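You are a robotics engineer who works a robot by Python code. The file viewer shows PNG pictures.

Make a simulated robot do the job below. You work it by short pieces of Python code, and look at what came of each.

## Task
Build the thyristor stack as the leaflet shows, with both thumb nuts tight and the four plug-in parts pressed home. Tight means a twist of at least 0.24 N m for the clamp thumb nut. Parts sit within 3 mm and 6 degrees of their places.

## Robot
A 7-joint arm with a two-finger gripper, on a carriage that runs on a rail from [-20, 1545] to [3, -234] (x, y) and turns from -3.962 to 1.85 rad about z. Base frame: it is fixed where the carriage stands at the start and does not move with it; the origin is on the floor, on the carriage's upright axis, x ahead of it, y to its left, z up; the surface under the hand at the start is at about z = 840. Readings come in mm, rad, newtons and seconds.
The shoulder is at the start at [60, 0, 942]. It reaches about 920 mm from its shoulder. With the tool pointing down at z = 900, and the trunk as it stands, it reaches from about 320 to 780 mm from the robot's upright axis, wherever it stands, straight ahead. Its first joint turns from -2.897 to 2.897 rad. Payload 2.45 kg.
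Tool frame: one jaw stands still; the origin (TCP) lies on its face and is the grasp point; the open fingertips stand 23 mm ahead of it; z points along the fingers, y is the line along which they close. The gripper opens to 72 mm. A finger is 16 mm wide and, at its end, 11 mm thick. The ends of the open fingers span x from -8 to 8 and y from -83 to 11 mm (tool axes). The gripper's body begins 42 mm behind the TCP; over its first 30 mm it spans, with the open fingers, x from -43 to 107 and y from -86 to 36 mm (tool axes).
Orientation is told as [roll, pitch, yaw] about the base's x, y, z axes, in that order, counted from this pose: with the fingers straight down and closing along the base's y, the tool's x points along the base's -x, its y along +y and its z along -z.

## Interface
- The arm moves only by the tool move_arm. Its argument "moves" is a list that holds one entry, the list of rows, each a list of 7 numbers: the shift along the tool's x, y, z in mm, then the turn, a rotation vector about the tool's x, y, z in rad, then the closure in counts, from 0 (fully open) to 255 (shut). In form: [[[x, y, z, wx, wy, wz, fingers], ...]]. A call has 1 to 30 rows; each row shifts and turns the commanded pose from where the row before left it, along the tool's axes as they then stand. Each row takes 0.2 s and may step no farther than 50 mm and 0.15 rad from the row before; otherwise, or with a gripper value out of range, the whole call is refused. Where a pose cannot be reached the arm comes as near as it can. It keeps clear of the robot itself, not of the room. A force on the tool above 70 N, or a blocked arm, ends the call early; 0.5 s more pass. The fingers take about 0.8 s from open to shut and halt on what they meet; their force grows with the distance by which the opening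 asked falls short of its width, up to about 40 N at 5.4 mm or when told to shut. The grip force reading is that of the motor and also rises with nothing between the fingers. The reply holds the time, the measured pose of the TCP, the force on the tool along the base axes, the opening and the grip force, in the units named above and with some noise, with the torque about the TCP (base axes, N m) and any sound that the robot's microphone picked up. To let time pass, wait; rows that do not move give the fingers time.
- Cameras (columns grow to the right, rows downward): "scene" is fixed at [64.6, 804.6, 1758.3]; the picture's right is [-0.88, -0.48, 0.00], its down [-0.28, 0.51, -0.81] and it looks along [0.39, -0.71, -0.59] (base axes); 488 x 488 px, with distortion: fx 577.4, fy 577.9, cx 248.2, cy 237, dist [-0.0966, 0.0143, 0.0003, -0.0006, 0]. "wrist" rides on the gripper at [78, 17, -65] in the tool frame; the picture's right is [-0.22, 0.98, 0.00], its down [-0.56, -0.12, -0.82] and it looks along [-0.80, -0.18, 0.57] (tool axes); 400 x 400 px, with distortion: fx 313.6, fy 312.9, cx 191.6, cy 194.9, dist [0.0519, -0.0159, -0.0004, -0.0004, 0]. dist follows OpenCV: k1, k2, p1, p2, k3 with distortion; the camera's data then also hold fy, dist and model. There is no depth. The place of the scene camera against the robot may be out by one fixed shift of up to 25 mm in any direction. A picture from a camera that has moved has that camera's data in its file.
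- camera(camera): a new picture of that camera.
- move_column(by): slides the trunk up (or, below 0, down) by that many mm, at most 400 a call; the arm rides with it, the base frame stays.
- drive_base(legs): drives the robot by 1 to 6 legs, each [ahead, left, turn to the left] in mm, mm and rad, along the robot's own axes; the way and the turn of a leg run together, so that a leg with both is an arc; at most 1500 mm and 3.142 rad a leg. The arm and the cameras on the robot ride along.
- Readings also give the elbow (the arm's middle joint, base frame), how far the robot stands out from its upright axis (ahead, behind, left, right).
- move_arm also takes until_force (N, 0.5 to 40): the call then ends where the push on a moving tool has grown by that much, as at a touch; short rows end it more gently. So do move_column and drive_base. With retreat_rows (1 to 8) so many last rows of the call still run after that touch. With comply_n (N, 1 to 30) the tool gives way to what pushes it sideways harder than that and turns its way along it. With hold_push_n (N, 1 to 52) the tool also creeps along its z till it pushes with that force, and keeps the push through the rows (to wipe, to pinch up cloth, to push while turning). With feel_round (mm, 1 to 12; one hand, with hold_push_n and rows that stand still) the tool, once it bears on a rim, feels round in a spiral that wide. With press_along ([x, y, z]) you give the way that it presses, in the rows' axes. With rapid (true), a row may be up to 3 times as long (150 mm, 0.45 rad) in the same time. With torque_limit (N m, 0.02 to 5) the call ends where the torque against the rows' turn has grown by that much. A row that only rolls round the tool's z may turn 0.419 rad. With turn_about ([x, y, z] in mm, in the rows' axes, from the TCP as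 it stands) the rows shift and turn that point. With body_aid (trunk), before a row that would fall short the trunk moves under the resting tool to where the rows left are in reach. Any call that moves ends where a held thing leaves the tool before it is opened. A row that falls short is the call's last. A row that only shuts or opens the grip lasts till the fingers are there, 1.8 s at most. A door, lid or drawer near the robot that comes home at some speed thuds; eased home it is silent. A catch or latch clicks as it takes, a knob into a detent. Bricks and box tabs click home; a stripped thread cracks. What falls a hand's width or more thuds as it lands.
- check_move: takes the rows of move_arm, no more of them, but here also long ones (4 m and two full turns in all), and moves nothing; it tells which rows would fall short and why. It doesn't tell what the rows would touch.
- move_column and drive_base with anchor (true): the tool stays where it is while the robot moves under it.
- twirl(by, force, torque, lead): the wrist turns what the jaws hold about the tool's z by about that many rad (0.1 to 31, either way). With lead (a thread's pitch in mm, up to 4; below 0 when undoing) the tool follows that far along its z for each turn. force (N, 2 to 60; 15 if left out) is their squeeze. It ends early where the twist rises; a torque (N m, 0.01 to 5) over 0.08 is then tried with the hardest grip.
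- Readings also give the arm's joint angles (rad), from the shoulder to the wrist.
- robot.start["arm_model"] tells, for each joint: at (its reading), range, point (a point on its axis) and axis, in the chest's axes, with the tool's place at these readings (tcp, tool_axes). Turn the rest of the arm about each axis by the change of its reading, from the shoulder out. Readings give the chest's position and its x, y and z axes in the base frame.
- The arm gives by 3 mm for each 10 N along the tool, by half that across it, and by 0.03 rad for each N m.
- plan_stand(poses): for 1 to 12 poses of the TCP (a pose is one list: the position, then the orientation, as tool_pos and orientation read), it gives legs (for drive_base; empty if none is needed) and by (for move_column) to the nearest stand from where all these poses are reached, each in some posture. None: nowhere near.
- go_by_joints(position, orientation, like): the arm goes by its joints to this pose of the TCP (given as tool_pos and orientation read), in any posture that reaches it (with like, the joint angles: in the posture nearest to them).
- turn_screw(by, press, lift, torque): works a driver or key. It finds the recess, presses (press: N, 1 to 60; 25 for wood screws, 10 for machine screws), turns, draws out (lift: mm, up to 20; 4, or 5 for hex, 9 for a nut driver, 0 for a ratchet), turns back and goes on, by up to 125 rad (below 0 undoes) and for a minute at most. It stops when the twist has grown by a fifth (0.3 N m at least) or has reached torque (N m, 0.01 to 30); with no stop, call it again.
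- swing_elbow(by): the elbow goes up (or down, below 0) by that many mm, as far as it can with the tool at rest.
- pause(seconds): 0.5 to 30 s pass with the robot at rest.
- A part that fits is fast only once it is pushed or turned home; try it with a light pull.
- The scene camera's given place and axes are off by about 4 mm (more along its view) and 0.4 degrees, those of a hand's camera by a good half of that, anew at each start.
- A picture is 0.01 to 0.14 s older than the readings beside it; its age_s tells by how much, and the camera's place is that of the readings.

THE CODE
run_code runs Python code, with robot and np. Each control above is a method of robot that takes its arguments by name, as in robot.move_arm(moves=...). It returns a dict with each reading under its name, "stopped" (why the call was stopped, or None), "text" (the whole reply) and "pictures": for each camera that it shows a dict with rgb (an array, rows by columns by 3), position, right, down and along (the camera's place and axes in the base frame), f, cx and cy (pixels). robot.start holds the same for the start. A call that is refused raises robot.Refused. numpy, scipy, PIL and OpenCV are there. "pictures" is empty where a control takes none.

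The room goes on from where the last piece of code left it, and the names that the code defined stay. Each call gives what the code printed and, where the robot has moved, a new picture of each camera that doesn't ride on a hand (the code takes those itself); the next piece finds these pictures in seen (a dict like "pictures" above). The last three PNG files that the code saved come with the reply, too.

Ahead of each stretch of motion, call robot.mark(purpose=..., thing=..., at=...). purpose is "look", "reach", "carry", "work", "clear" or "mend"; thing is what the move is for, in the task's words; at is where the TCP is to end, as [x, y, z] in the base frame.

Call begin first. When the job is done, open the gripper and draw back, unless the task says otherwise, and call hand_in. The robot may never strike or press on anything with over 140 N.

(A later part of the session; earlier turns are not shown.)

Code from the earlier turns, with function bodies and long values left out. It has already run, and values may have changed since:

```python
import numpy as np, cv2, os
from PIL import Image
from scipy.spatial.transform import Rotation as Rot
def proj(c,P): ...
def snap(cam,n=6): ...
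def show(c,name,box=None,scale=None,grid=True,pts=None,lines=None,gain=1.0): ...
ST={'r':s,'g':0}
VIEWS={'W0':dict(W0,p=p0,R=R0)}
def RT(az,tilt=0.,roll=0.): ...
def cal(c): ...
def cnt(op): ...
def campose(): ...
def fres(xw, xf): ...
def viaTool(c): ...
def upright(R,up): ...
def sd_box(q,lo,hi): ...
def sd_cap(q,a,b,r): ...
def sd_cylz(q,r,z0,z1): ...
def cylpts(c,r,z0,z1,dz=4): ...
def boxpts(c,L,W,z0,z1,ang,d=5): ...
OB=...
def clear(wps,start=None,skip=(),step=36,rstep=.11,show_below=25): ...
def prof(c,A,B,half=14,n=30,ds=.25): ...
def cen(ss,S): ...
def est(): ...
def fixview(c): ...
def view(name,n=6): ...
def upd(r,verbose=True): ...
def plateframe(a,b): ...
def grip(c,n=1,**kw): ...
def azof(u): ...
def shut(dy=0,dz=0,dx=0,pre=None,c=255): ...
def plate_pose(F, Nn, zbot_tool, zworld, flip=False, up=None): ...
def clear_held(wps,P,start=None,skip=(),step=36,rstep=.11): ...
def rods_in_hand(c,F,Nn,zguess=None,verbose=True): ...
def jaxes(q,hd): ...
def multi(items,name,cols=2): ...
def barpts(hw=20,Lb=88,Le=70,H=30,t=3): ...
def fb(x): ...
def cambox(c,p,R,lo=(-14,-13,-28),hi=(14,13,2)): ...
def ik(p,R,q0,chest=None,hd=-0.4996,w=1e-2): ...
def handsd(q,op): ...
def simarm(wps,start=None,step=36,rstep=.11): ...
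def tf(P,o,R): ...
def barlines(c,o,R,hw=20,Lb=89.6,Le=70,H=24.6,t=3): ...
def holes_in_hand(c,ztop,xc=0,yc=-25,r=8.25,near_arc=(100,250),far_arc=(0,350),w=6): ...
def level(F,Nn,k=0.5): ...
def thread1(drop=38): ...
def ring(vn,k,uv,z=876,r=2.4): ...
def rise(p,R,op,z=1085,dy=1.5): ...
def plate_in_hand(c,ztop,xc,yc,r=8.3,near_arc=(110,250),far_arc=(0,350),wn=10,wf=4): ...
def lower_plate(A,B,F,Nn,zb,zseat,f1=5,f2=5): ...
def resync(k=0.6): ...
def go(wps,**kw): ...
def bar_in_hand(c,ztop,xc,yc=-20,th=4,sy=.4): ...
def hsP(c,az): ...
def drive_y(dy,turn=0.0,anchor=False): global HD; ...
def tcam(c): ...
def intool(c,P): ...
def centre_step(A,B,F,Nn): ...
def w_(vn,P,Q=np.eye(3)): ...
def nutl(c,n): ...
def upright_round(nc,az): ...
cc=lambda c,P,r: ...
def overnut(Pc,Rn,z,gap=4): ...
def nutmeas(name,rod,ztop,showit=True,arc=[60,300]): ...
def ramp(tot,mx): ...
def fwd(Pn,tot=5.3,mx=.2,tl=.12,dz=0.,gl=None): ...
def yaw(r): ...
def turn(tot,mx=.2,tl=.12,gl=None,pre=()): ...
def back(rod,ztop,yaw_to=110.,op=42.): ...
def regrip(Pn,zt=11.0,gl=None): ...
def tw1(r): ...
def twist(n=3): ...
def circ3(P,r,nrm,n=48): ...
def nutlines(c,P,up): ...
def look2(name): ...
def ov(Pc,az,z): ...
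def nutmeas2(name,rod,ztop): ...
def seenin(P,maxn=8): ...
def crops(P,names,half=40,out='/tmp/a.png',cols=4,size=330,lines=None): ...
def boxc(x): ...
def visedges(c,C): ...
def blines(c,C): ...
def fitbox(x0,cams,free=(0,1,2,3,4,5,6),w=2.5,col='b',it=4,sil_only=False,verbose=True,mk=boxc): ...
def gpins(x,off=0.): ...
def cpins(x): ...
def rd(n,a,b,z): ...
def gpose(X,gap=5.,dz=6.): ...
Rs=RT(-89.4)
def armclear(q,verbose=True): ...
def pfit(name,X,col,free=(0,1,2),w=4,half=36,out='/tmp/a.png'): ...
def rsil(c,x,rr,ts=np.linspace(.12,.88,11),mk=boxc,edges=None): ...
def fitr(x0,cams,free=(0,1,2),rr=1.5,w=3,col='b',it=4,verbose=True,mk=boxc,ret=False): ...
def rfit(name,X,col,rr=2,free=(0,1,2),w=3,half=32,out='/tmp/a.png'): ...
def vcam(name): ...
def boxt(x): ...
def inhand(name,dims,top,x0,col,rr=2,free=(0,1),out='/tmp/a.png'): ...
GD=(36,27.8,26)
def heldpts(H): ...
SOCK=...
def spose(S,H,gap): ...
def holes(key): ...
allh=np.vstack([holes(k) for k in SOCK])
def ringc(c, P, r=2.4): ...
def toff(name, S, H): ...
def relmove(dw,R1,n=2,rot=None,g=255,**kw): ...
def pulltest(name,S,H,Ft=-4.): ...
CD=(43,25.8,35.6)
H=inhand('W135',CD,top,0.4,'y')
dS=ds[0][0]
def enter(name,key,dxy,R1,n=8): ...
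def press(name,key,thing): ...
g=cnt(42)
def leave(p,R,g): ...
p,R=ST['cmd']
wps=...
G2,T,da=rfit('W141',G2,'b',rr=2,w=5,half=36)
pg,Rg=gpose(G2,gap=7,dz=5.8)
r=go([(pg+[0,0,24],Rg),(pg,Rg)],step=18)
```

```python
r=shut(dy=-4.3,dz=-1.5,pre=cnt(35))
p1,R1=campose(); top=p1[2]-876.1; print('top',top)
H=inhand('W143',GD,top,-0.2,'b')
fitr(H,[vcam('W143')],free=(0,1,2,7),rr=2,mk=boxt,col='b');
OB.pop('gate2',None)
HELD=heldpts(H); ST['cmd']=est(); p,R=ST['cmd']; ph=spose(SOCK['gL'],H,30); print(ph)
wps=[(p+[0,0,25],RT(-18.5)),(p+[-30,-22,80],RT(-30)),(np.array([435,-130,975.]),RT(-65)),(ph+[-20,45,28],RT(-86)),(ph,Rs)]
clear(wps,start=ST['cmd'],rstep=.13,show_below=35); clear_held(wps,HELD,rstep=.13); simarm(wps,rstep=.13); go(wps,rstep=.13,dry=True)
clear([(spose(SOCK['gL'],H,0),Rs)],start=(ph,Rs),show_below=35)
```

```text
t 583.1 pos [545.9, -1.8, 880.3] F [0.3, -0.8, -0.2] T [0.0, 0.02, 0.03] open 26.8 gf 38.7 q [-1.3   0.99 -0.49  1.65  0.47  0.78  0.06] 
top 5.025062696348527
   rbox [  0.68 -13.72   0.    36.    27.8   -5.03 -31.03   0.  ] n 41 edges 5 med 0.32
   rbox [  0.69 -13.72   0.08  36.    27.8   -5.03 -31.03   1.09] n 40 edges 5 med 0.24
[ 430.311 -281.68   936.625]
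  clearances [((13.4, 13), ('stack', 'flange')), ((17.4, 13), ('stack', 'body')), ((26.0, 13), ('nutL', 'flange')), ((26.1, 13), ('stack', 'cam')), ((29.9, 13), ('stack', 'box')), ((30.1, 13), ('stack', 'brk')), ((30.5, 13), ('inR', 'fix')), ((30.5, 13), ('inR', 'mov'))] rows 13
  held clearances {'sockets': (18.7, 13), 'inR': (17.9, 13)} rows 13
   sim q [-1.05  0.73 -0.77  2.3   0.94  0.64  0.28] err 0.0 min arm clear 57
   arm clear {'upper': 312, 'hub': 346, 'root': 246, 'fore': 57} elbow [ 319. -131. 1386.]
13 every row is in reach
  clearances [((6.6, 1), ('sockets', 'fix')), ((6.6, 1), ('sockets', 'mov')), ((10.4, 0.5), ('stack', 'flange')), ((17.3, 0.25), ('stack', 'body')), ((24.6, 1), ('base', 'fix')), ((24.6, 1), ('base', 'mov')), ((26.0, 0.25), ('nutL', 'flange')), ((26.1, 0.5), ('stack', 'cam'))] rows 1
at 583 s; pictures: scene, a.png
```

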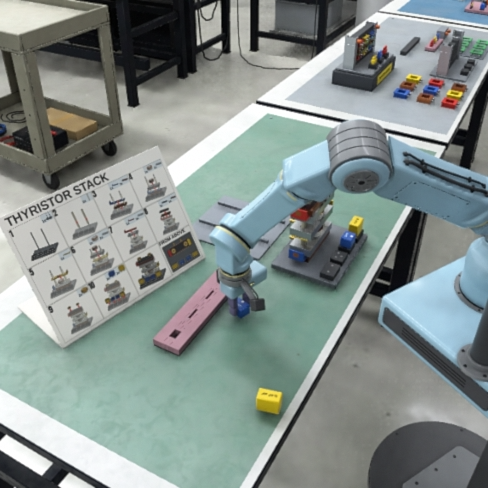

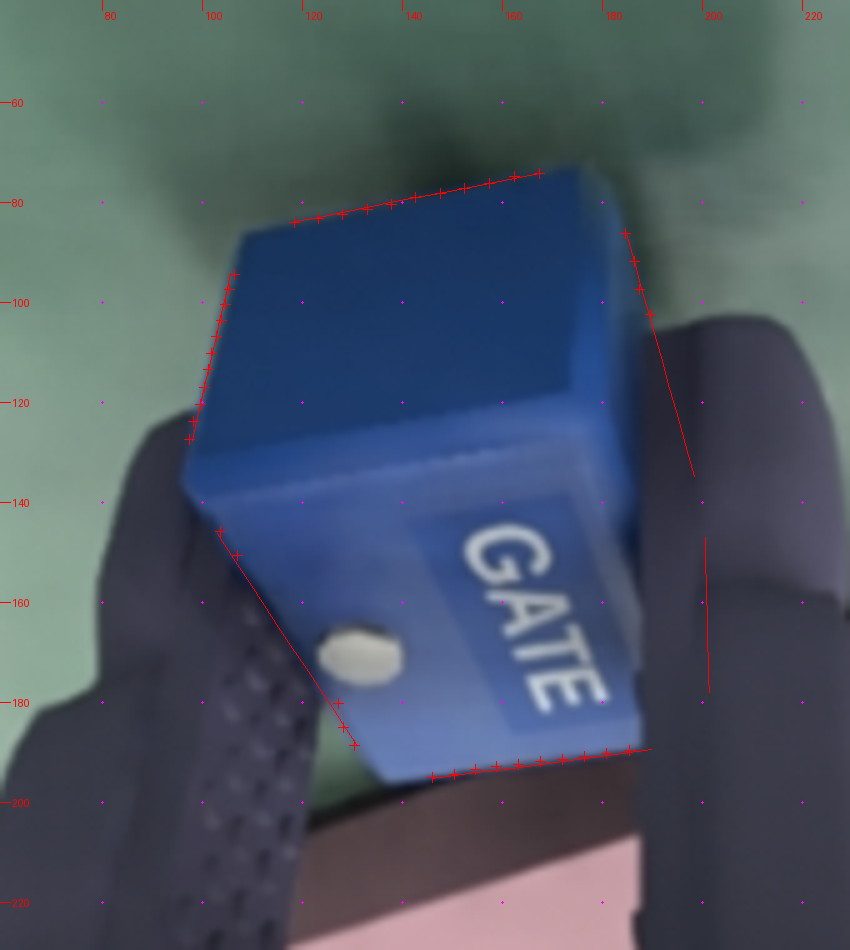

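```python
wps=[(p+[0,0,25],RT(-18.5)),(p+[-30,-22,80],RT(-30)),(np.array([435,-130,980.]),RT(-65)),(ph+[-16,30,36],RT(-86)),(ph+[-2,2,14],Rs),(ph,Rs)]
clear(wps,start=ST['cmd'],rstep=.13,show_below=30)
robot.mark(purpose='carry',thing='blue gate plug-in',at=spose(SOCK['gL'],H,0).tolist())
r=go(wps,rstep=.13); armclear(r['joint angles'])
view('W144'); c=cal('W144')
hs=holes('gL'); print(proj(c,hs)); ds=[ringc(c,h) for h in hs]; print(ds)
show(c,'/tmp/a.png',(60,0,260,220),5,pts=proj(c,allh),gain=1.5)
print(toff('W144',SOCK['gL'],H)[0])
```

```text
clearances [((13.4, 14), ('stack', 'flange')), ((17.4, 14), ('stack', 'body')), ((26.0, 14), ('nutL', 'flange')), ((26.1, 14), ('stack', 'cam')), ((29.9, 14), ('stack', 'box'))] rows 14
t 586.4 pos [427.8, -283.5, 936.6] F [-0.3, -0.4, 0.2] T [0.0, 0.0, -0.01] open 26.8 gf 39.6 q [-1.03  0.73 -0.76  2.31  0.96  0.63  0.26] 
   rows 14 est [ 428.2 -282.8  935.4] err [-2.1 -1.1 -1.2] [ 7.2 -2.5 -5.9] est-cmd [-2.1 -1.1 -1.2]
   arm clear {'upper': 311, 'hub': 344, 'root': 243, 'fore': 56} elbow [ 321. -136. 1385.]
[[171.926  48.094]
 [182.601  84.57 ]
 [153.88   72.318]]
[(array([-1.358,  0.325,  0.   ]), np.float64(85.98502054403653)), (array([-1.456,  0.463,  0.   ]), np.float64(9.04804960853329)), (array([-1.383,  0.313,  0.   ]), np.float64(68.64752583731459))]
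[  2.021   0.811 -28.794]
at 586 s; pictures: scene, a.png
```

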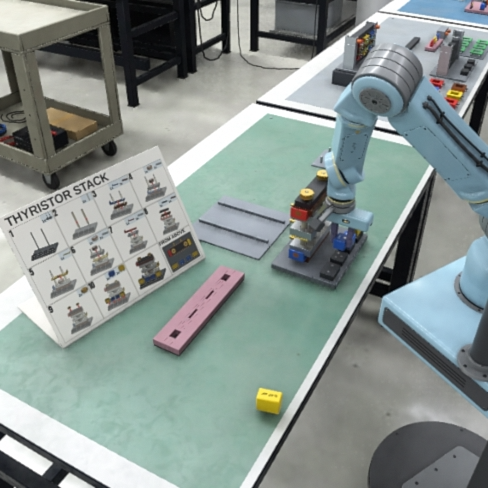

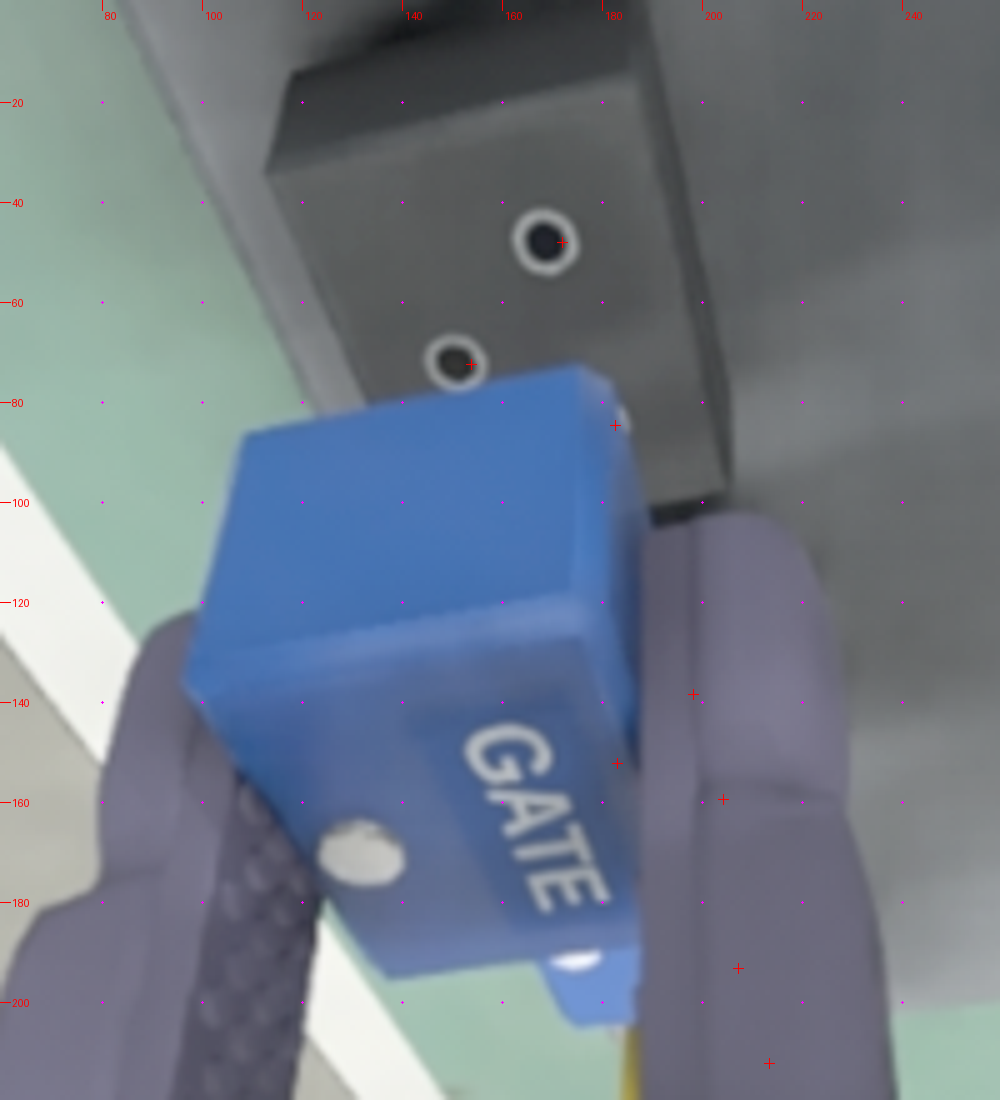

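```python
dS=(ds[0][0]+ds[2][0])/2
o,R1=toff('W144',SOCK['gL']+dS,H); print('offset',o)
r=relmove(np.r_[o[:2]*.6,o[2]+14.5],R1,n=3,rot=Rot.from_matrix(R1.T@Rs).as_rotvec()*.6)
view('W145'); o,R1=toff('W145',SOCK['gL']+dS,H); print('offset',o, 'rot',Rot.from_matrix(Rs@R1.T).as_rotvec())
c=cal('W145'); d2=ringc(c,hs[0]+dS); print(d2); show(c,'/tmp/a.png',(80,10,230,140),7,lines=[proj(c,circ3(hs[0]+dS,2.4,[0,0,1])),proj(c,circ3(hs[0]+dS+d2[0],2.4,[0,0,1]))],gain=1.5)
```

```text
offset [  0.65    1.13  -28.794]
t 587.3 pos [429.8, -280.7, 919.7] F [0.2, -0.5, -0.3] T [-0.03, 0.01, -0.01] open 26.8 gf 39.8 q [-1.01  0.76 -0.72  2.31  1.03  0.59  0.22] 
offset [ -0.904  -0.405 -13.283] rot [ 0.002  0.005 -0.001]
(array([0.159, 0.733, 0.   ]), np.float64(35.579784859529894))
at 587 s; pictures: scene, a.png
```

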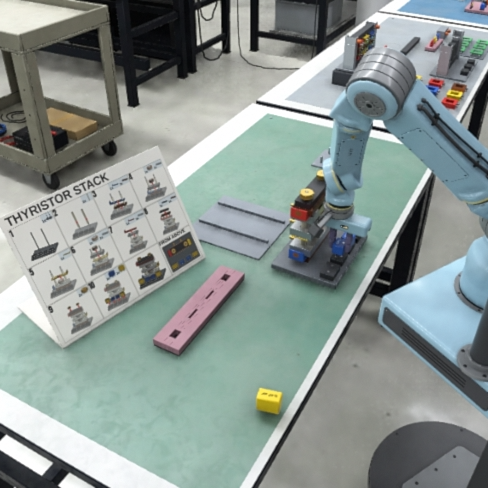

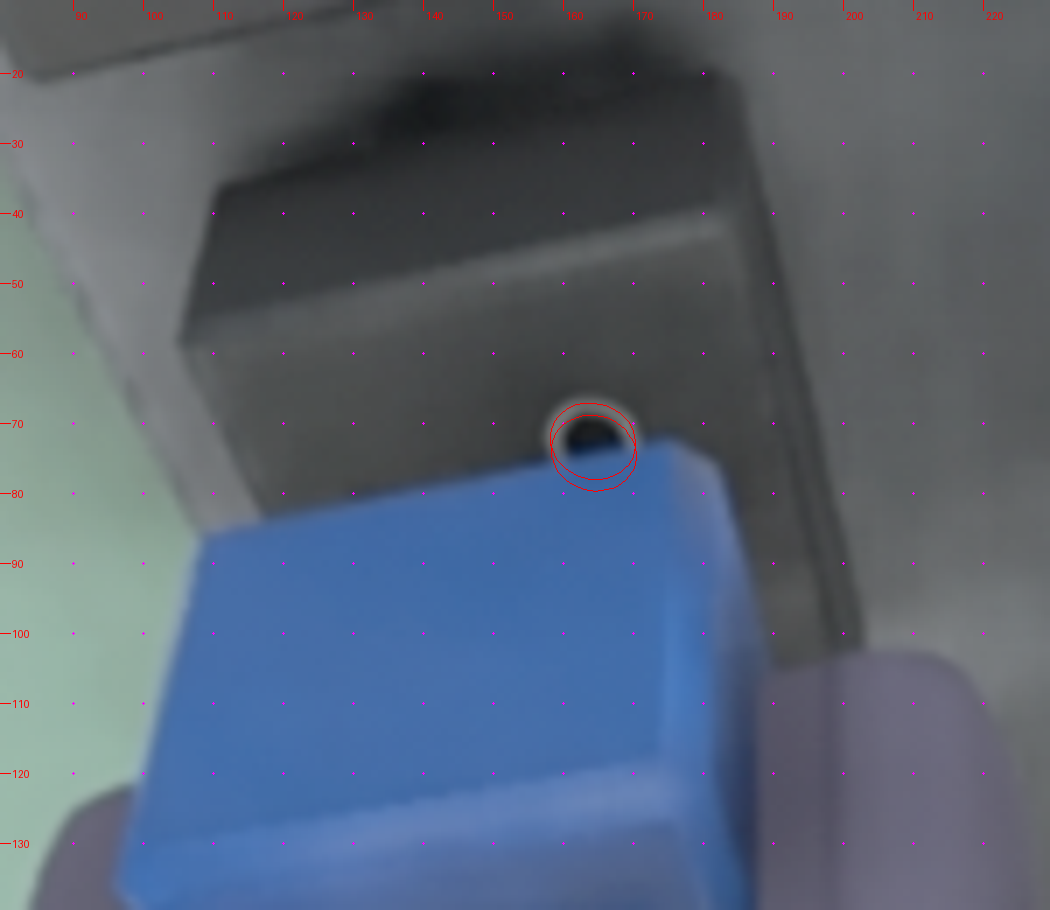

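```python
def pulltest(name,S,H,Ft=-4.):
    F0=ST['r']['contact_force'][2]; d1=(F0-Ft)*.3+.9
    r=upd(robot.move_arm(moves=[[[0.,0.,-d1*.45,0.,0.,0.,255]]*2+[[0.,0.,-d1*.1,0.,0.,0.,255]]+[[0.]*6+[255]]*2])); ST['cmd']=est()
    view(name); o,R1=toff(name,S,H); print('   pull',F0,r['mean force'],'offset',o)
    return r
r,o=enter('W146','gL',(-0.3,-0.1),R1)
if o[2]>-8.2: press('W147','gL','blue gate plug-in')
```

```text
t 589.3 pos [429.7, -280.7, 911.6] F [-0.7, -0.4, -3.9] T [-0.02, -0.02, -0.02] open 26.8 gf 39.7 q [-0.99  0.78 -0.69  2.31  1.08  0.57  0.19] STOP stopped in row 7: the force on the tool changed by as much as was asked; the commanded pose now lies on the row's line, as far along as the tool got
offset [-0.743 -0.425 -5.032]
t 590.7 pos [429.8, -282.0, 904.6] F [1.77, -1.31, 15.48] T [0.19, 0.3, -0.02] open 26.8 gf 40.0 q [-0.96  0.79 -0.66  2.3   1.1   0.56  0.17] 
   extra {'heard': 'snap'}
offset [-1.092  0.552  2.145] heard snap
t 591.8 pos [429.8, -281.9, 904.6] F [0.31, -2.45, -6.93] T [-0.03, -0.05, 0.02] open 26.8 gf 40.0 q [-0.97  0.78 -0.66  2.31  1.1   0.56  0.17] 
   pull 25.2 [0.31, -2.45, -6.93] offset [-1.097  0.525  2.154]
at 592 s; pictures: scene, a.png
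```

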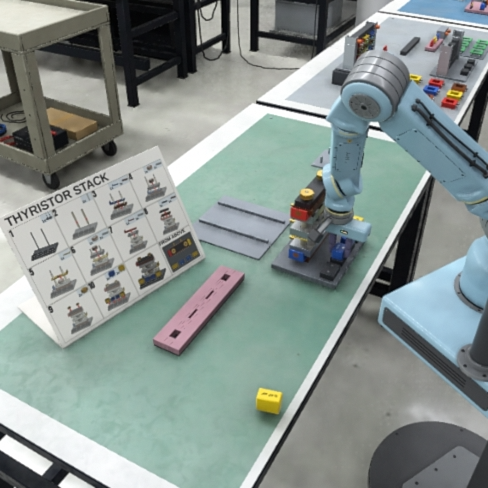

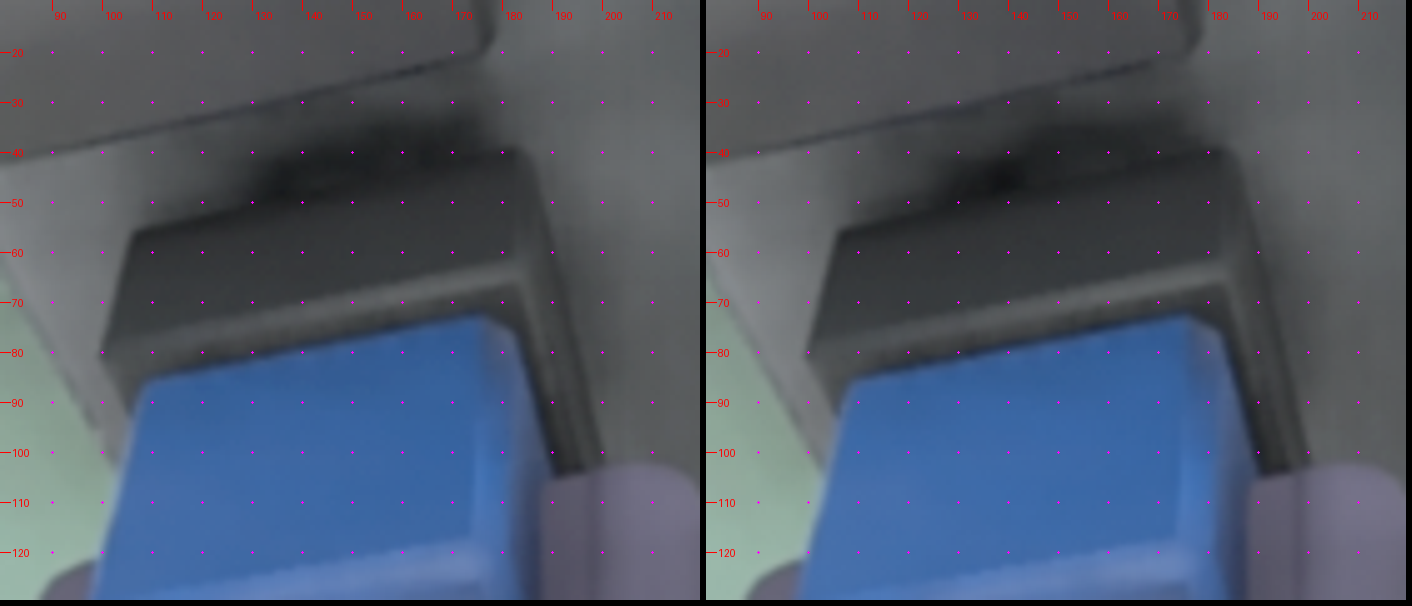

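```python
OB['inL']=boxpts(SOCK['gL'][:2],36,28,875,902,90.6,3)
C2=np.array([367.3,182.3,14.2,43,25.8,885.7,850.1]); g=cnt(42); OB['cap2']=boxpts(C2[:2],43,26,840,886,14.2,3)
pg,Rg=gpose(C2,gap=8,dz=3.5); print(pg)
def route(p,R): return leave(p,R,g)+[(np.array([402,-240,965.]),RT(-83),g),(np.array([375,-110,985.]),RT(-52),g),(np.array([362,70,975.]),RT(-12),g),(pg+[0,-14,64],RT(11),g),(pg+[0,0,42],Rg,g)]
ST['cmd']=est(); wps=route(*ST['cmd'])
ST['g']=g; clear(wps+[(pg,Rg)],start=ST['cmd'],rstep=.13,show_below=35); simarm(wps+[(pg,Rg)],rstep=.13); go(wps+[(pg,Rg)],dry=True,rstep=.13); ST['g']=255
robot.mark(purpose='clear',thing='blue gate plug-in',at=wps[1][0].tolist())
grip(g); ST['cmd']=est(); wps=route(*ST['cmd'])
robot.mark(purpose='reach',thing='yellow cap plug-in',at=pg.tolist())
r=go(wps,rstep=.13)
C2,T,da=rfit('W148',C2,'y',rr=2,w=5,half=38)
```

```text
[362.173 202.561 889.2  ]
  clearances [((-0.1, 0.25), ('inL', 'fix')), ((7.9, 18), ('cap2', 'fix')), ((8.2, 19), ('cap2', 'mov')), ((8.6, 0.25), ('sockets', 'fix')), ((8.8, 1), ('stack', 'flange')), ((12.2, 1), ('inL', 'mov')), ((14.1, 0.25), ('sockets', 'mov')), ((15.4, 1), ('stack', 'body'))] rows 19
   sim q [-1.75  0.96 -0.41  1.64  0.36  0.77  0.1 ] err 0.0 min arm clear 44
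   arm clear {'upper': 368, 'hub': 437, 'root': 431, 'fore': 399} elbow [ 181.   68. 1307.]
19 every row is in reach
t 592.8 pos [430.3, -281.9, 904.6] F [0.95, -0.25, -0.16] T [0.03, -0.02, 0.02] open 41.7 gf 0.0 q [-0.96  0.78 -0.66  2.3   1.1   0.56  0.17] 
t 596.9 pos [361.5, 204.0, 932.3] F [0.6, 0.4, 0.4] T [-0.01, -0.01, -0.01] open 41.7 gf 0.2 q [-1.75  0.88 -0.42  1.64  0.26  0.86  0.13] 
   rows 18 est [362.3 204.  931.9] err [0.1 1.5 0.7] [-6.6  6.8  1.4] est-cmd [0.1 1.5 0.7]
   rbox [367.84 181.26  13.35  43.    25.8  885.7  850.1 ] n 58 edges 6 med 0.11
   top in tool [ -0.12 -23.2   46.35] daz -0.94
at 597 s; pictures: scene, a.png
```

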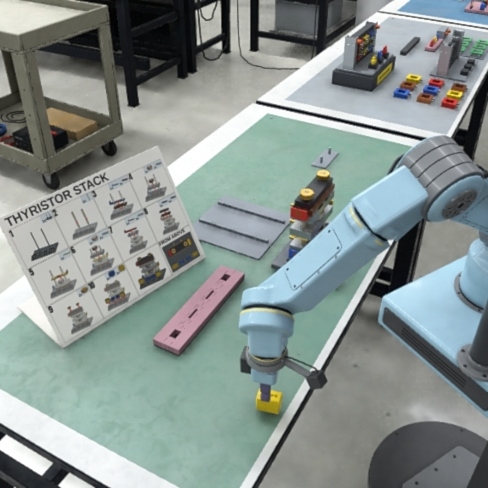

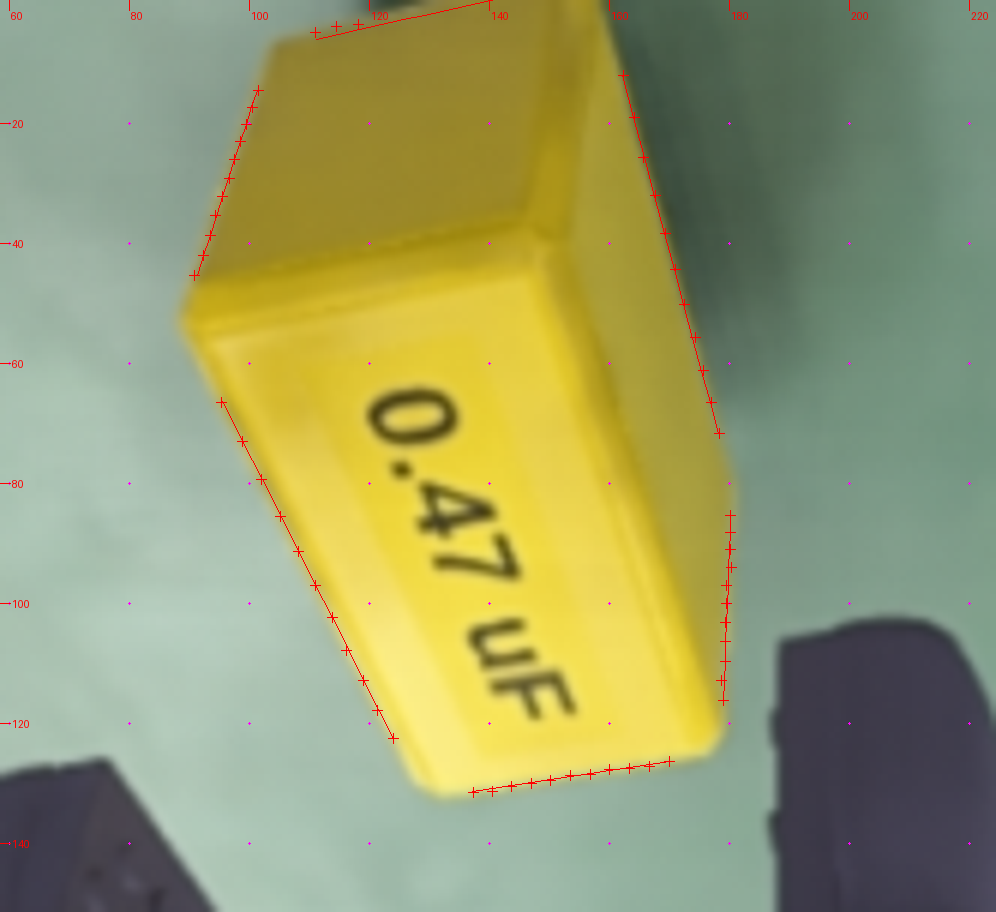

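```python
ST['cmd']=est(); pg,Rg=gpose(C2,gap=8.2,dz=4)
r=go([(pg+[0,0,24],Rg),(pg,Rg)],step=18)
Y,T,da=rfit('W149',C2,'y',rr=2,w=4,half=38)
```

```text
t 598.0 pos [363.4, 202.6, 890.0] F [-0.1, -0.3, -0.8] T [0.03, 0.01, 0.01] open 41.7 gf 0.1 q [-1.74  0.96 -0.4   1.65  0.35  0.75  0.13] 
   rows 4 est [364.  202.9 889.9] err [1.  1.1 0.2] [ 0.5 -8.2 -0.3] est-cmd [1.  1.1 0.2]
   rbox [367.31 182.27  13.04  43.    25.8  885.7  850.1 ] n 66 edges 6 med 0.21
   top in tool [  1.55 -20.84   4.24] daz -0.31
at 598 s; pictures: scene, a.png
```

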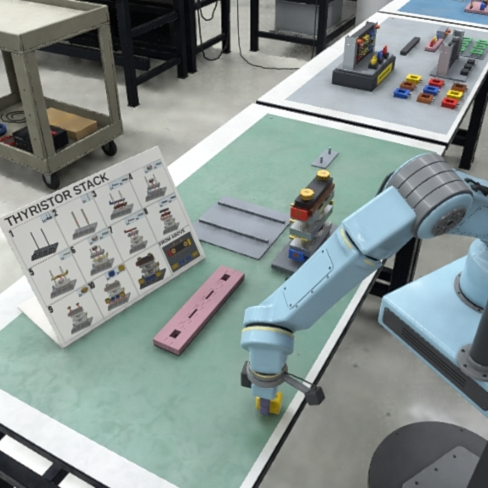

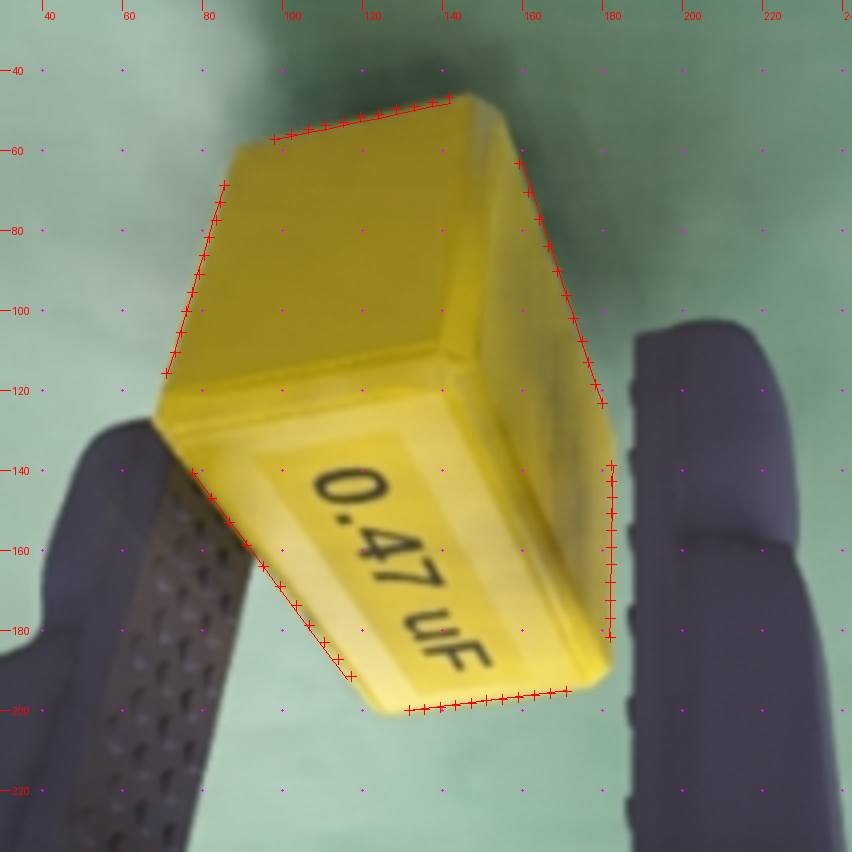

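```python
r=shut(dx=1.2,dy=-6.6,pre=cnt(37))
p1,R1=campose(); top=p1[2]-885.7; print('top',top)
H=inhand('W150',CD,top,-0.3,'y')
fitr(H,[vcam('W150')],free=(0,1,2,7),rr=2,mk=boxt,col='y');
OB.pop('cap2',None)
HELD=heldpts(H); ST['cmd']=est(); p,R=ST['cmd']; ph=spose(SOCK['cL'],H,32); print(ph)
wps=[(p+[0,0,25],RT(12)),(p+[8,-45,80],RT(-2)),(np.array([390,-30,990.]),RT(-48)),(ph+[-16,30,36],RT(-85)),(ph+[-2,2,14],Rs),(ph,Rs)]
clear(wps,start=ST['cmd'],rstep=.13,show_below=35); clear_held(wps,HELD,rstep=.13); simarm(wps,rstep=.13); go(wps,rstep=.13,dry=True)
clear([(spose(SOCK['cL'],H,0),Rs)],start=(ph,Rs),show_below=35)
```

```text
t 598.9 pos [363.0, 194.5, 889.1] F [0.1, 0.0, 0.2] T [-0.01, 0.05, -0.04] open 24.7 gf 40.1 q [-1.73  0.95 -0.39  1.67  0.35  0.73  0.12] 
top 3.9011474809989295
   rbox [  0.09 -12.62   0.    43.    25.8   -3.9  -39.5    0.  ] n 47 edges 5 med 0.6
   rbox [  0.45 -11.86   5.11  43.    25.8   -3.9  -39.5   -0.3 ] n 33 edges 5 med 0.23
[ 429.021 -225.427  947.101]
  clearances [((18.1, 17), ('stack', 'body')), ((18.5, 17), ('stack', 'flange')), ((30.5, 17), ('nutL', 'flange')), ((30.6, 17), ('stack', 'box')), ((32.7, 17), ('stack', 'fix')), ((34.0, 16.75), ('nutL', 'body'))] rows 17
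  held clearances {'sockets': (20.7, 17), 'inL': (18.2, 17)} rows 17
   sim q [-1.22  0.72 -0.8   2.3   0.9   0.66  0.46] err 0.0 min arm clear 68
   arm clear {'upper': 332, 'hub': 382, 'root': 276, 'fore': 68} elbow [ 289.  -93. 1392.]
17 every row is in reach
  clearances [((13.2, 1), ('stack', 'flange')), ((15.1, 1), ('sockets', 'fix')), ((15.1, 1), ('sockets', 'mov')), ((18.1, 0.25), ('stack', 'body')), ((30.5, 0.25), ('nutL', 'flange')), ((30.6, 0.25), ('stack', 'box')), ((30.9, 0.75), ('inL', 'fix')), ((30.9, 0.75), ('inL', 'mov'))] rows 1
at 599 s; pictures: scene, a.png
```

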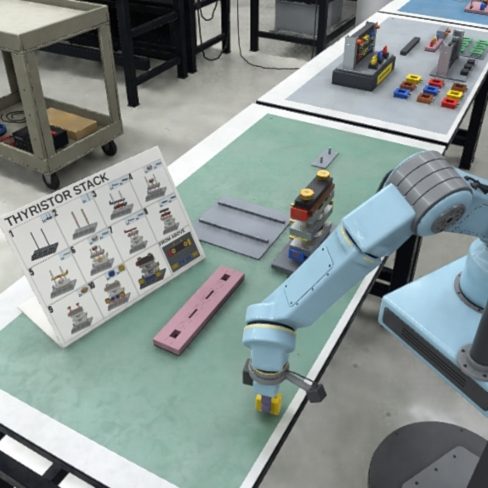

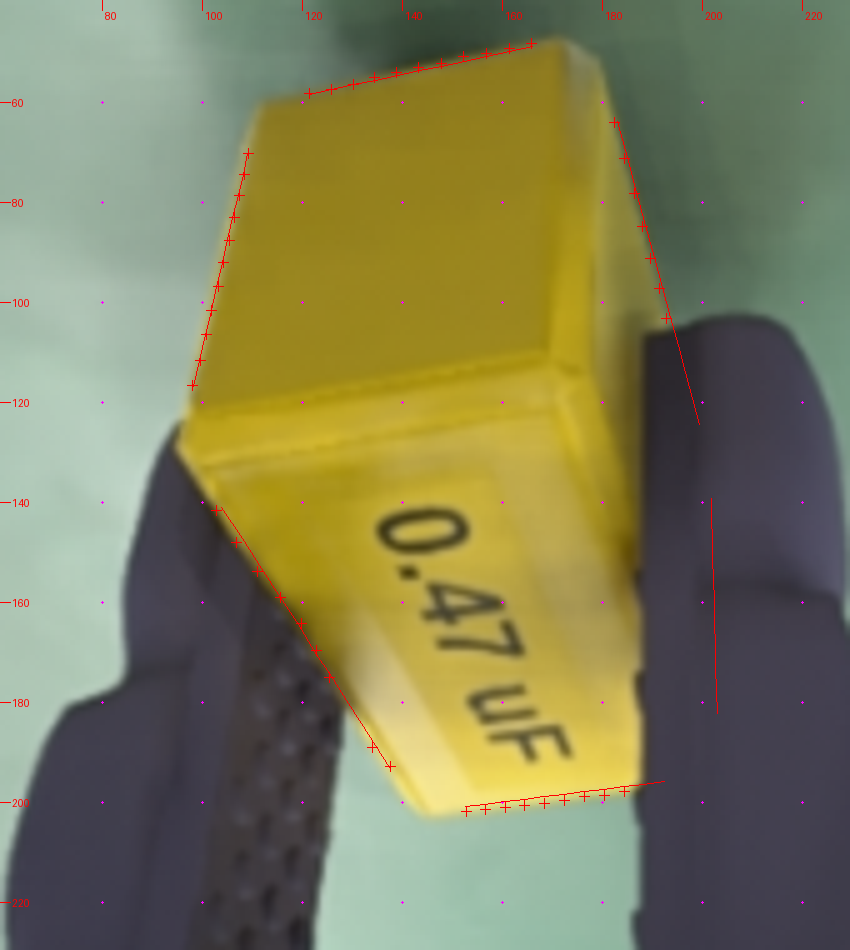

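```python
H=fitr([-0.45,-12.34,0,43,25.8,-2.9,-38.5,0],[vcam('W150')],free=(0,1),rr=2,mk=boxt,col='y')
fitr(H,[vcam('W150')],free=(0,1,2),rr=2,mk=boxt,col='y')
ph=spose(SOCK['cL'],H,32)
wps=[(p+[0,0,25],RT(12)),(p+[8,-45,80],RT(-2)),(np.array([390,-30,990.]),RT(-48)),(ph+[-16,30,36],RT(-85)),(ph+[-2,2,14],Rs),(ph,Rs)]
robot.mark(purpose='carry',thing='yellow cap plug-in',at=spose(SOCK['cL'],H,0).tolist())
r=go(wps,rstep=.13); armclear(r['joint angles'])
view('W151'); c=cal('W151')
hs=holes('cL'); print(proj(c,hs)); ds=[ringc(c,h) for h in hs]; print(ds)
show(c,'/tmp/a.png',(60,0,260,220),5,pts=proj(c,hs),gain=1.5)
print(toff('W151',SOCK['cL'],H)[0]); fitr(H,[vcam('W151')],free=(0,1,2),rr=2,mk=boxt,col='y');
```

```text
rbox [ -0.6  -12.07   0.    43.    25.8   -2.9  -38.5    0.  ] n 45 edges 5 med 0.23
   rbox [ -0.63 -11.82   1.11  43.    25.8   -2.9  -38.5    0.  ] n 41 edges 4 med 0.16
t 602.8 pos [428.4, -226.9, 945.5] F [0.9, 0.9, -0.4] T [0.03, -0.01, 0.01] open 24.7 gf 39.8 q [-1.21  0.72 -0.8   2.3   0.9   0.66  0.46] 
   rows 17 est [ 428.2 -226.   945.5] err [-0.3  0.1 -0.6] [ 2.9  4.5 -5. ] est-cmd [-0.3  0.1 -0.6]
   arm clear {'upper': 332, 'hub': 381, 'root': 275, 'fore': 67} elbow [ 290.  -95. 1392.]
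[[158.255  27.84 ]
 [174.605  80.065]]
[(array([0.535, 1.291, 0.   ]), np.float64(102.32747536531357)), (array([ 0.643, -0.184,  0.   ]), np.float64(2.243058391138689))]
[  0.497  -0.304 -31.433]
   rbox [ -0.71 -12.4    0.22  43.    25.8   -2.9  -38.5    0.  ] n 48 edges 5 med 0.26
at 603 s; pictures: scene, a.png
```

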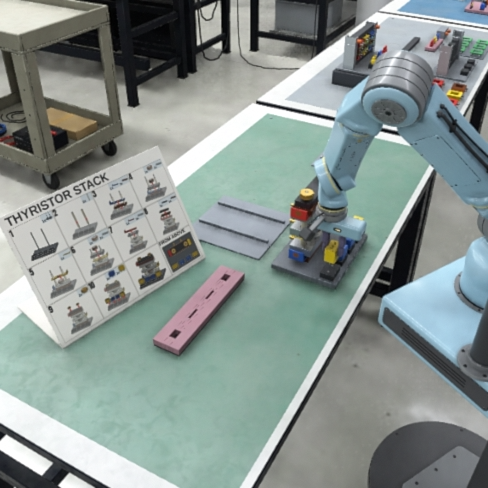

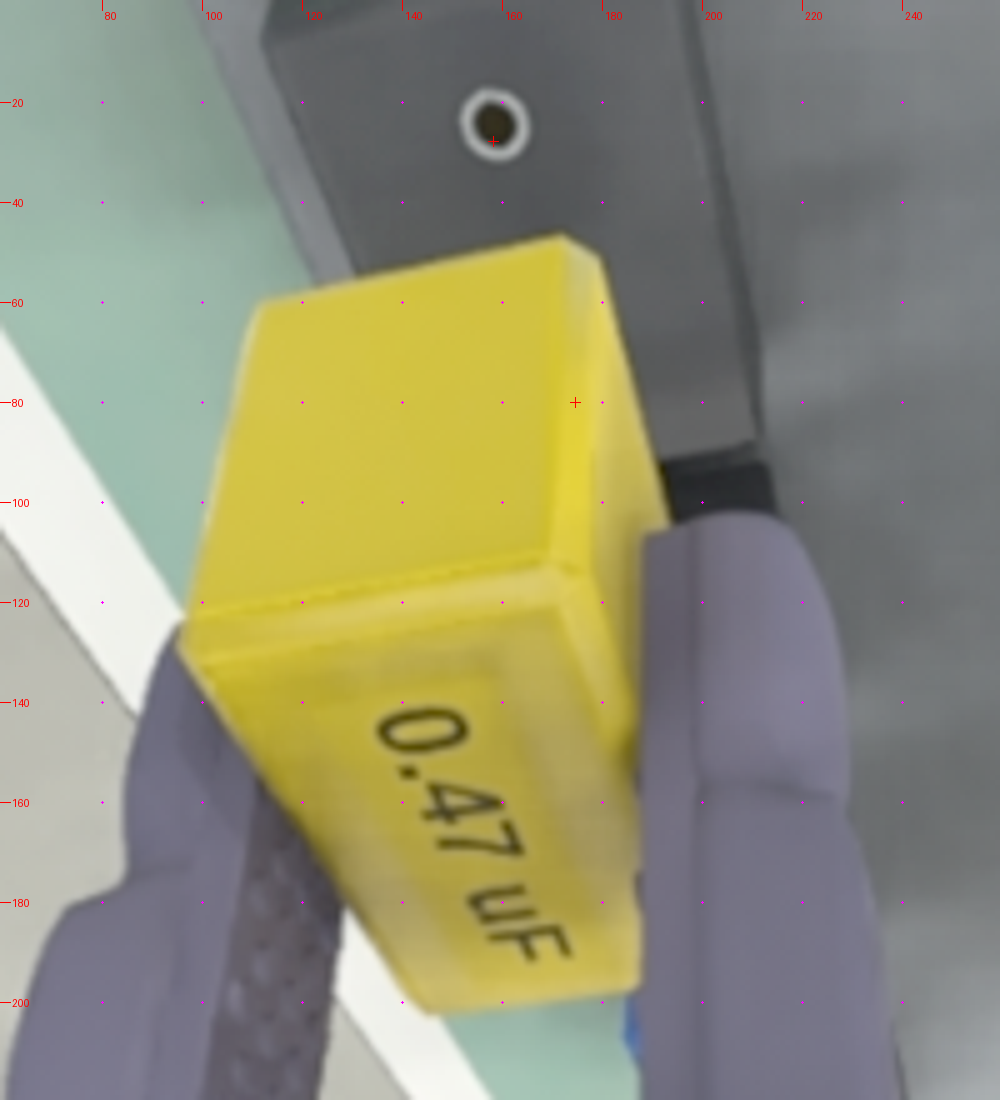

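```python
H[0]=-0.65; H[1]=-12.35; dS=ds[0][0]
o,R1=toff('W151',SOCK['cL']+dS,H); print('offset',o)
r=relmove(np.r_[o[0]*.7,o[1]*.3,o[2]+14.5],R1,n=3,rot=Rot.from_matrix(R1.T@Rs).as_rotvec()*.6)
view('W152'); o,R1=toff('W152',SOCK['cL']+dS,H); print('offset',o, 'rot',Rot.from_matrix(Rs@R1.T).as_rotvec())
c=cal('W152'); d2=ringc(c,hs[0]+dS); print(d2); show(c,'/tmp/a.png',(80,0,230,130),7,lines=[proj(c,circ3(hs[0]+dS,2.4,[0,0,1]))],gain=1.5)
```

```text
offset [  1.31    0.944 -31.435]
t 603.7 pos [430.1, -225.8, 928.5] F [0.4, 0.0, 0.3] T [-0.03, 0.01, 0.02] open 24.7 gf 40.1 q [-1.18  0.75 -0.75  2.3   0.97  0.63  0.41] 
offset [ -0.545   1.043 -15.118] rot [ 0.    -0.006  0.003]
(array([-0.016, -0.496,  0.   ]), np.float64(59.77555829790801))
at 604 s; pictures: scene, a.png
```

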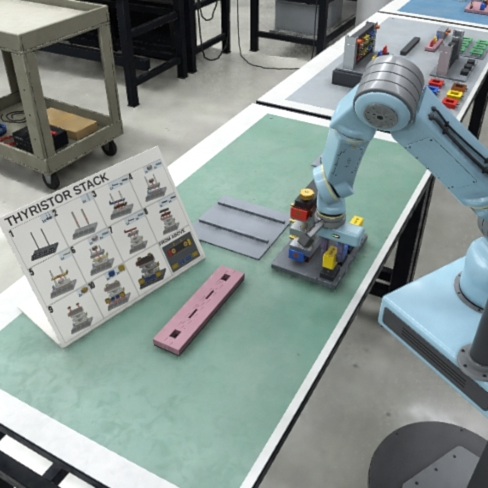

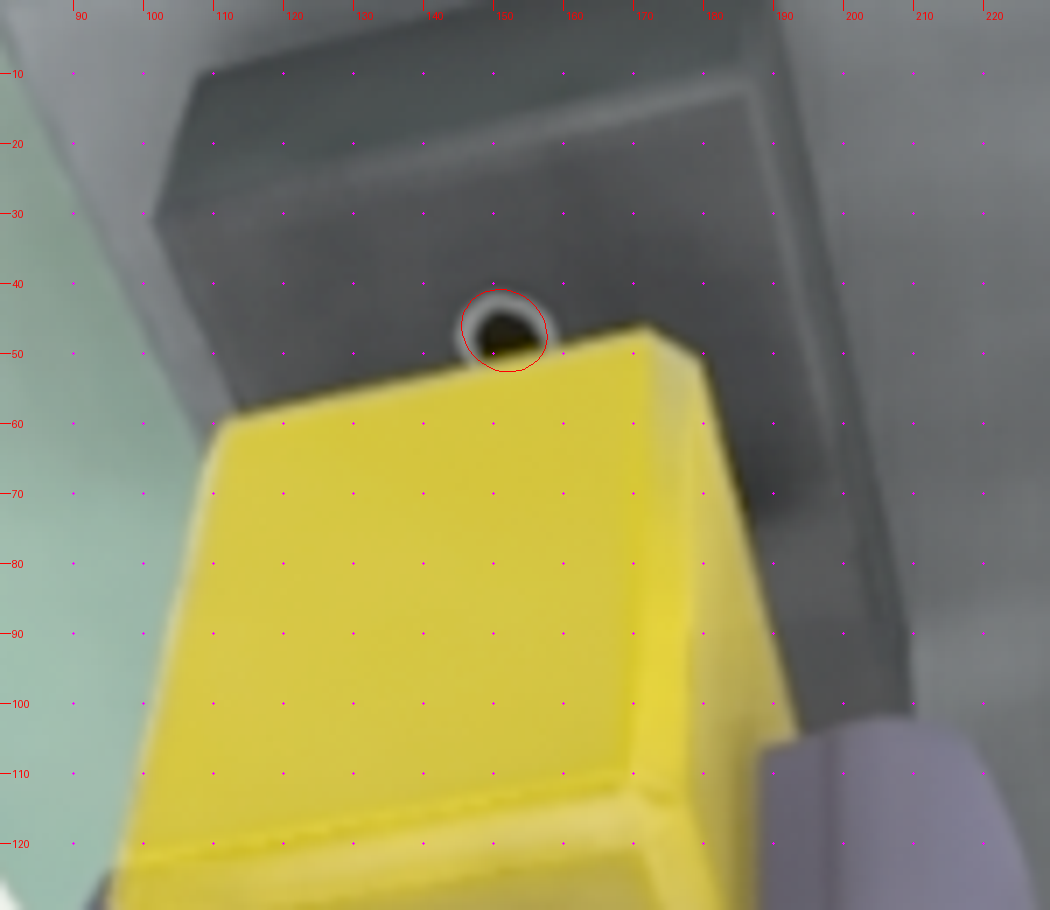

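```python
def pulltest(name,S,H,Ft=-4.):
    F0=ST['r']['contact_force'][2]; d1=(F0-Ft)*.3+.5
    r=upd(robot.move_arm(moves=[[[0.,0.,-d1*.45,0.,0.,0.,255]]*2+[[0.,0.,-d1*.1,0.,0.,0.,255]]+[[0.]*6+[255]]*2])); ST['cmd']=est()
    view(name); o,R1=toff(name,S,H); print('   pull',F0,r['mean force'],'offset',o)
    return r
r,o=enter('W153','cL',(-0.3,0.1),R1,n=9)
if o[2]>-8.2: press('W154','cL','yellow cap plug-in')
```

```text
t 605.8 pos [429.0, -224.6, 918.5] F [-0.9, 0.7, -3.7] T [0.0, -0.05, 0.16] open 24.7 gf 39.8 q [-1.16  0.77 -0.72  2.3   1.02  0.61  0.38] STOP stopped in row 8: the force on the tool changed by as much as was asked; the commanded pose now lies on the row's line, as far along as the tool got
offset [ 0.414  0.053 -5.45 ]
t 607.1 pos [428.2, -224.4, 913.2] F [-0.1, 1.39, 15.31] T [-0.12, 0.17, 0.06] open 24.7 gf 39.5 q [-1.15  0.78 -0.7   2.3   1.04  0.59  0.37] 
   extra {'heard': 'snap'}
offset [1.027 0.52  0.805] heard snap
t 608.2 pos [428.3, -224.4, 913.2] F [-2.63, -0.5, -3.36] T [-0.1, 0.01, 0.03] open 24.7 gf 39.6 q [-1.15  0.78 -0.71  2.3   1.04  0.59  0.38] 
   pull 25.6 [-2.63, -0.5, -3.36] offset [1.011 0.514 0.776]
at 608 s; pictures: scene, a.png
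```

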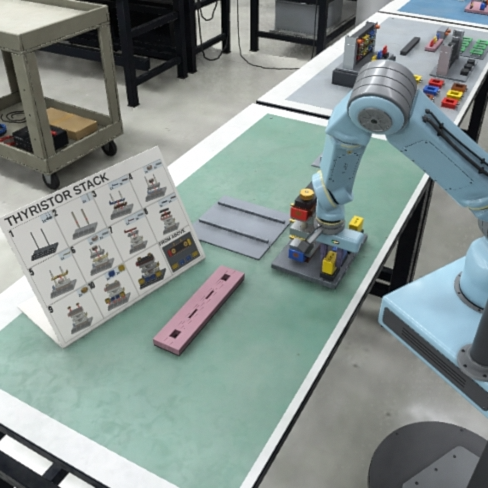

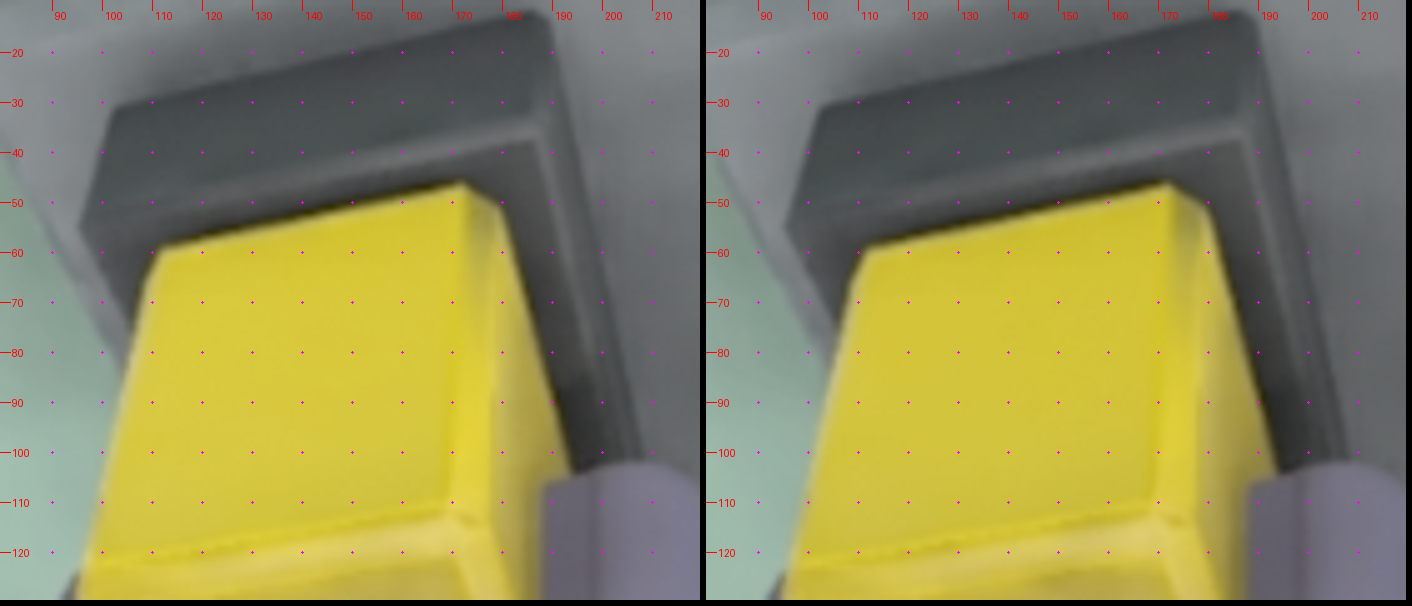

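```python
OB['incL']=boxpts(SOCK['cL'][:2],43,26,875,911.3,90.6,3); g=cnt(44)
pe=np.array([352,-300,1045.])
def route(p,R): return leave(p,R,g)+[(np.array([392,-240,985.]),RT(-76),cnt(58)),(np.array([360,-280,1035.]),RT(-35),0),(pe,RT(-8),0)]
ST['cmd']=est(); wps=route(*ST['cmd'])
ST['g']=g; clear(wps,start=ST['cmd'],rstep=.13,show_below=35); simarm(wps,rstep=.13); go(wps,dry=True,rstep=.13); ST['g']=255
robot.mark(purpose='clear',thing='yellow cap plug-in',at=pe.tolist())
grip(g); ST['cmd']=est(); wps=route(*ST['cmd'])
r=go(wps,rstep=.13)
view('W155',8); VIEWS['S15']=snap('scene',10)
c=dict(cal('W155')); Image.fromarray(c['rgb'][::-1,::-1]).resize((1200,1200),Image.BICUBIC).save('/tmp/a.png')
show(cal('S15'),'/tmp/b.png',(262,155,382,295),8,grid=False)
multi([(cal('S0'),(0,100,400,450),2,dict(grid=False)),(cal('S15'),(0,100,400,450),2,dict(grid=False))],'/tmp/c.png')
```

```text
clearances [((-0.4, 0.25), ('incL', 'fix')), ((12.6, 0.5), ('stack', 'flange')), ((16.0, 1), ('stack', 'body')), ((16.6, 1), ('incL', 'mov')), ((17.3, 0.25), ('sockets', 'fix')), ((23.1, 0.25), ('sockets', 'mov')), ((28.4, 1), ('stack', 'box')), ((28.8, 1), ('nutL', 'flange'))] rows 13
   sim q [-1.04  0.25 -0.76  2.47  0.19  0.6  -0.53] err 0.0 min arm clear 53
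   arm clear {'upper': 378, 'hub': 490, 'root': 392, 'fore': 191} elbow [ 178. -217. 1490.]
13 every row is in reach
t 609.4 pos [428.6, -224.4, 913.3] F [0.63, -0.05, -0.14] T [0.0, -0.04, -0.03] open 43.4 gf 0.0 q [-1.15  0.78 -0.7   2.3   1.04  0.59  0.37] 
t 612.4 pos [351.5, -300.5, 1046.3] F [-0.3, 0.1, 0.2] T [0.04, -0.01, 0.0] open 70.2 gf 0.1 q [-1.01  0.24 -0.74  2.46  0.18  0.61 -0.52] 
   rows 13 est [ 351.9 -300.9 1046.5] err [-0.1 -0.9  1.5] [ 7.4 -0.1  1. ] est-cmd [-0.1 -0.9  1.5]
at 612 s; pictures: scene, a.png, b.png, c.png
```

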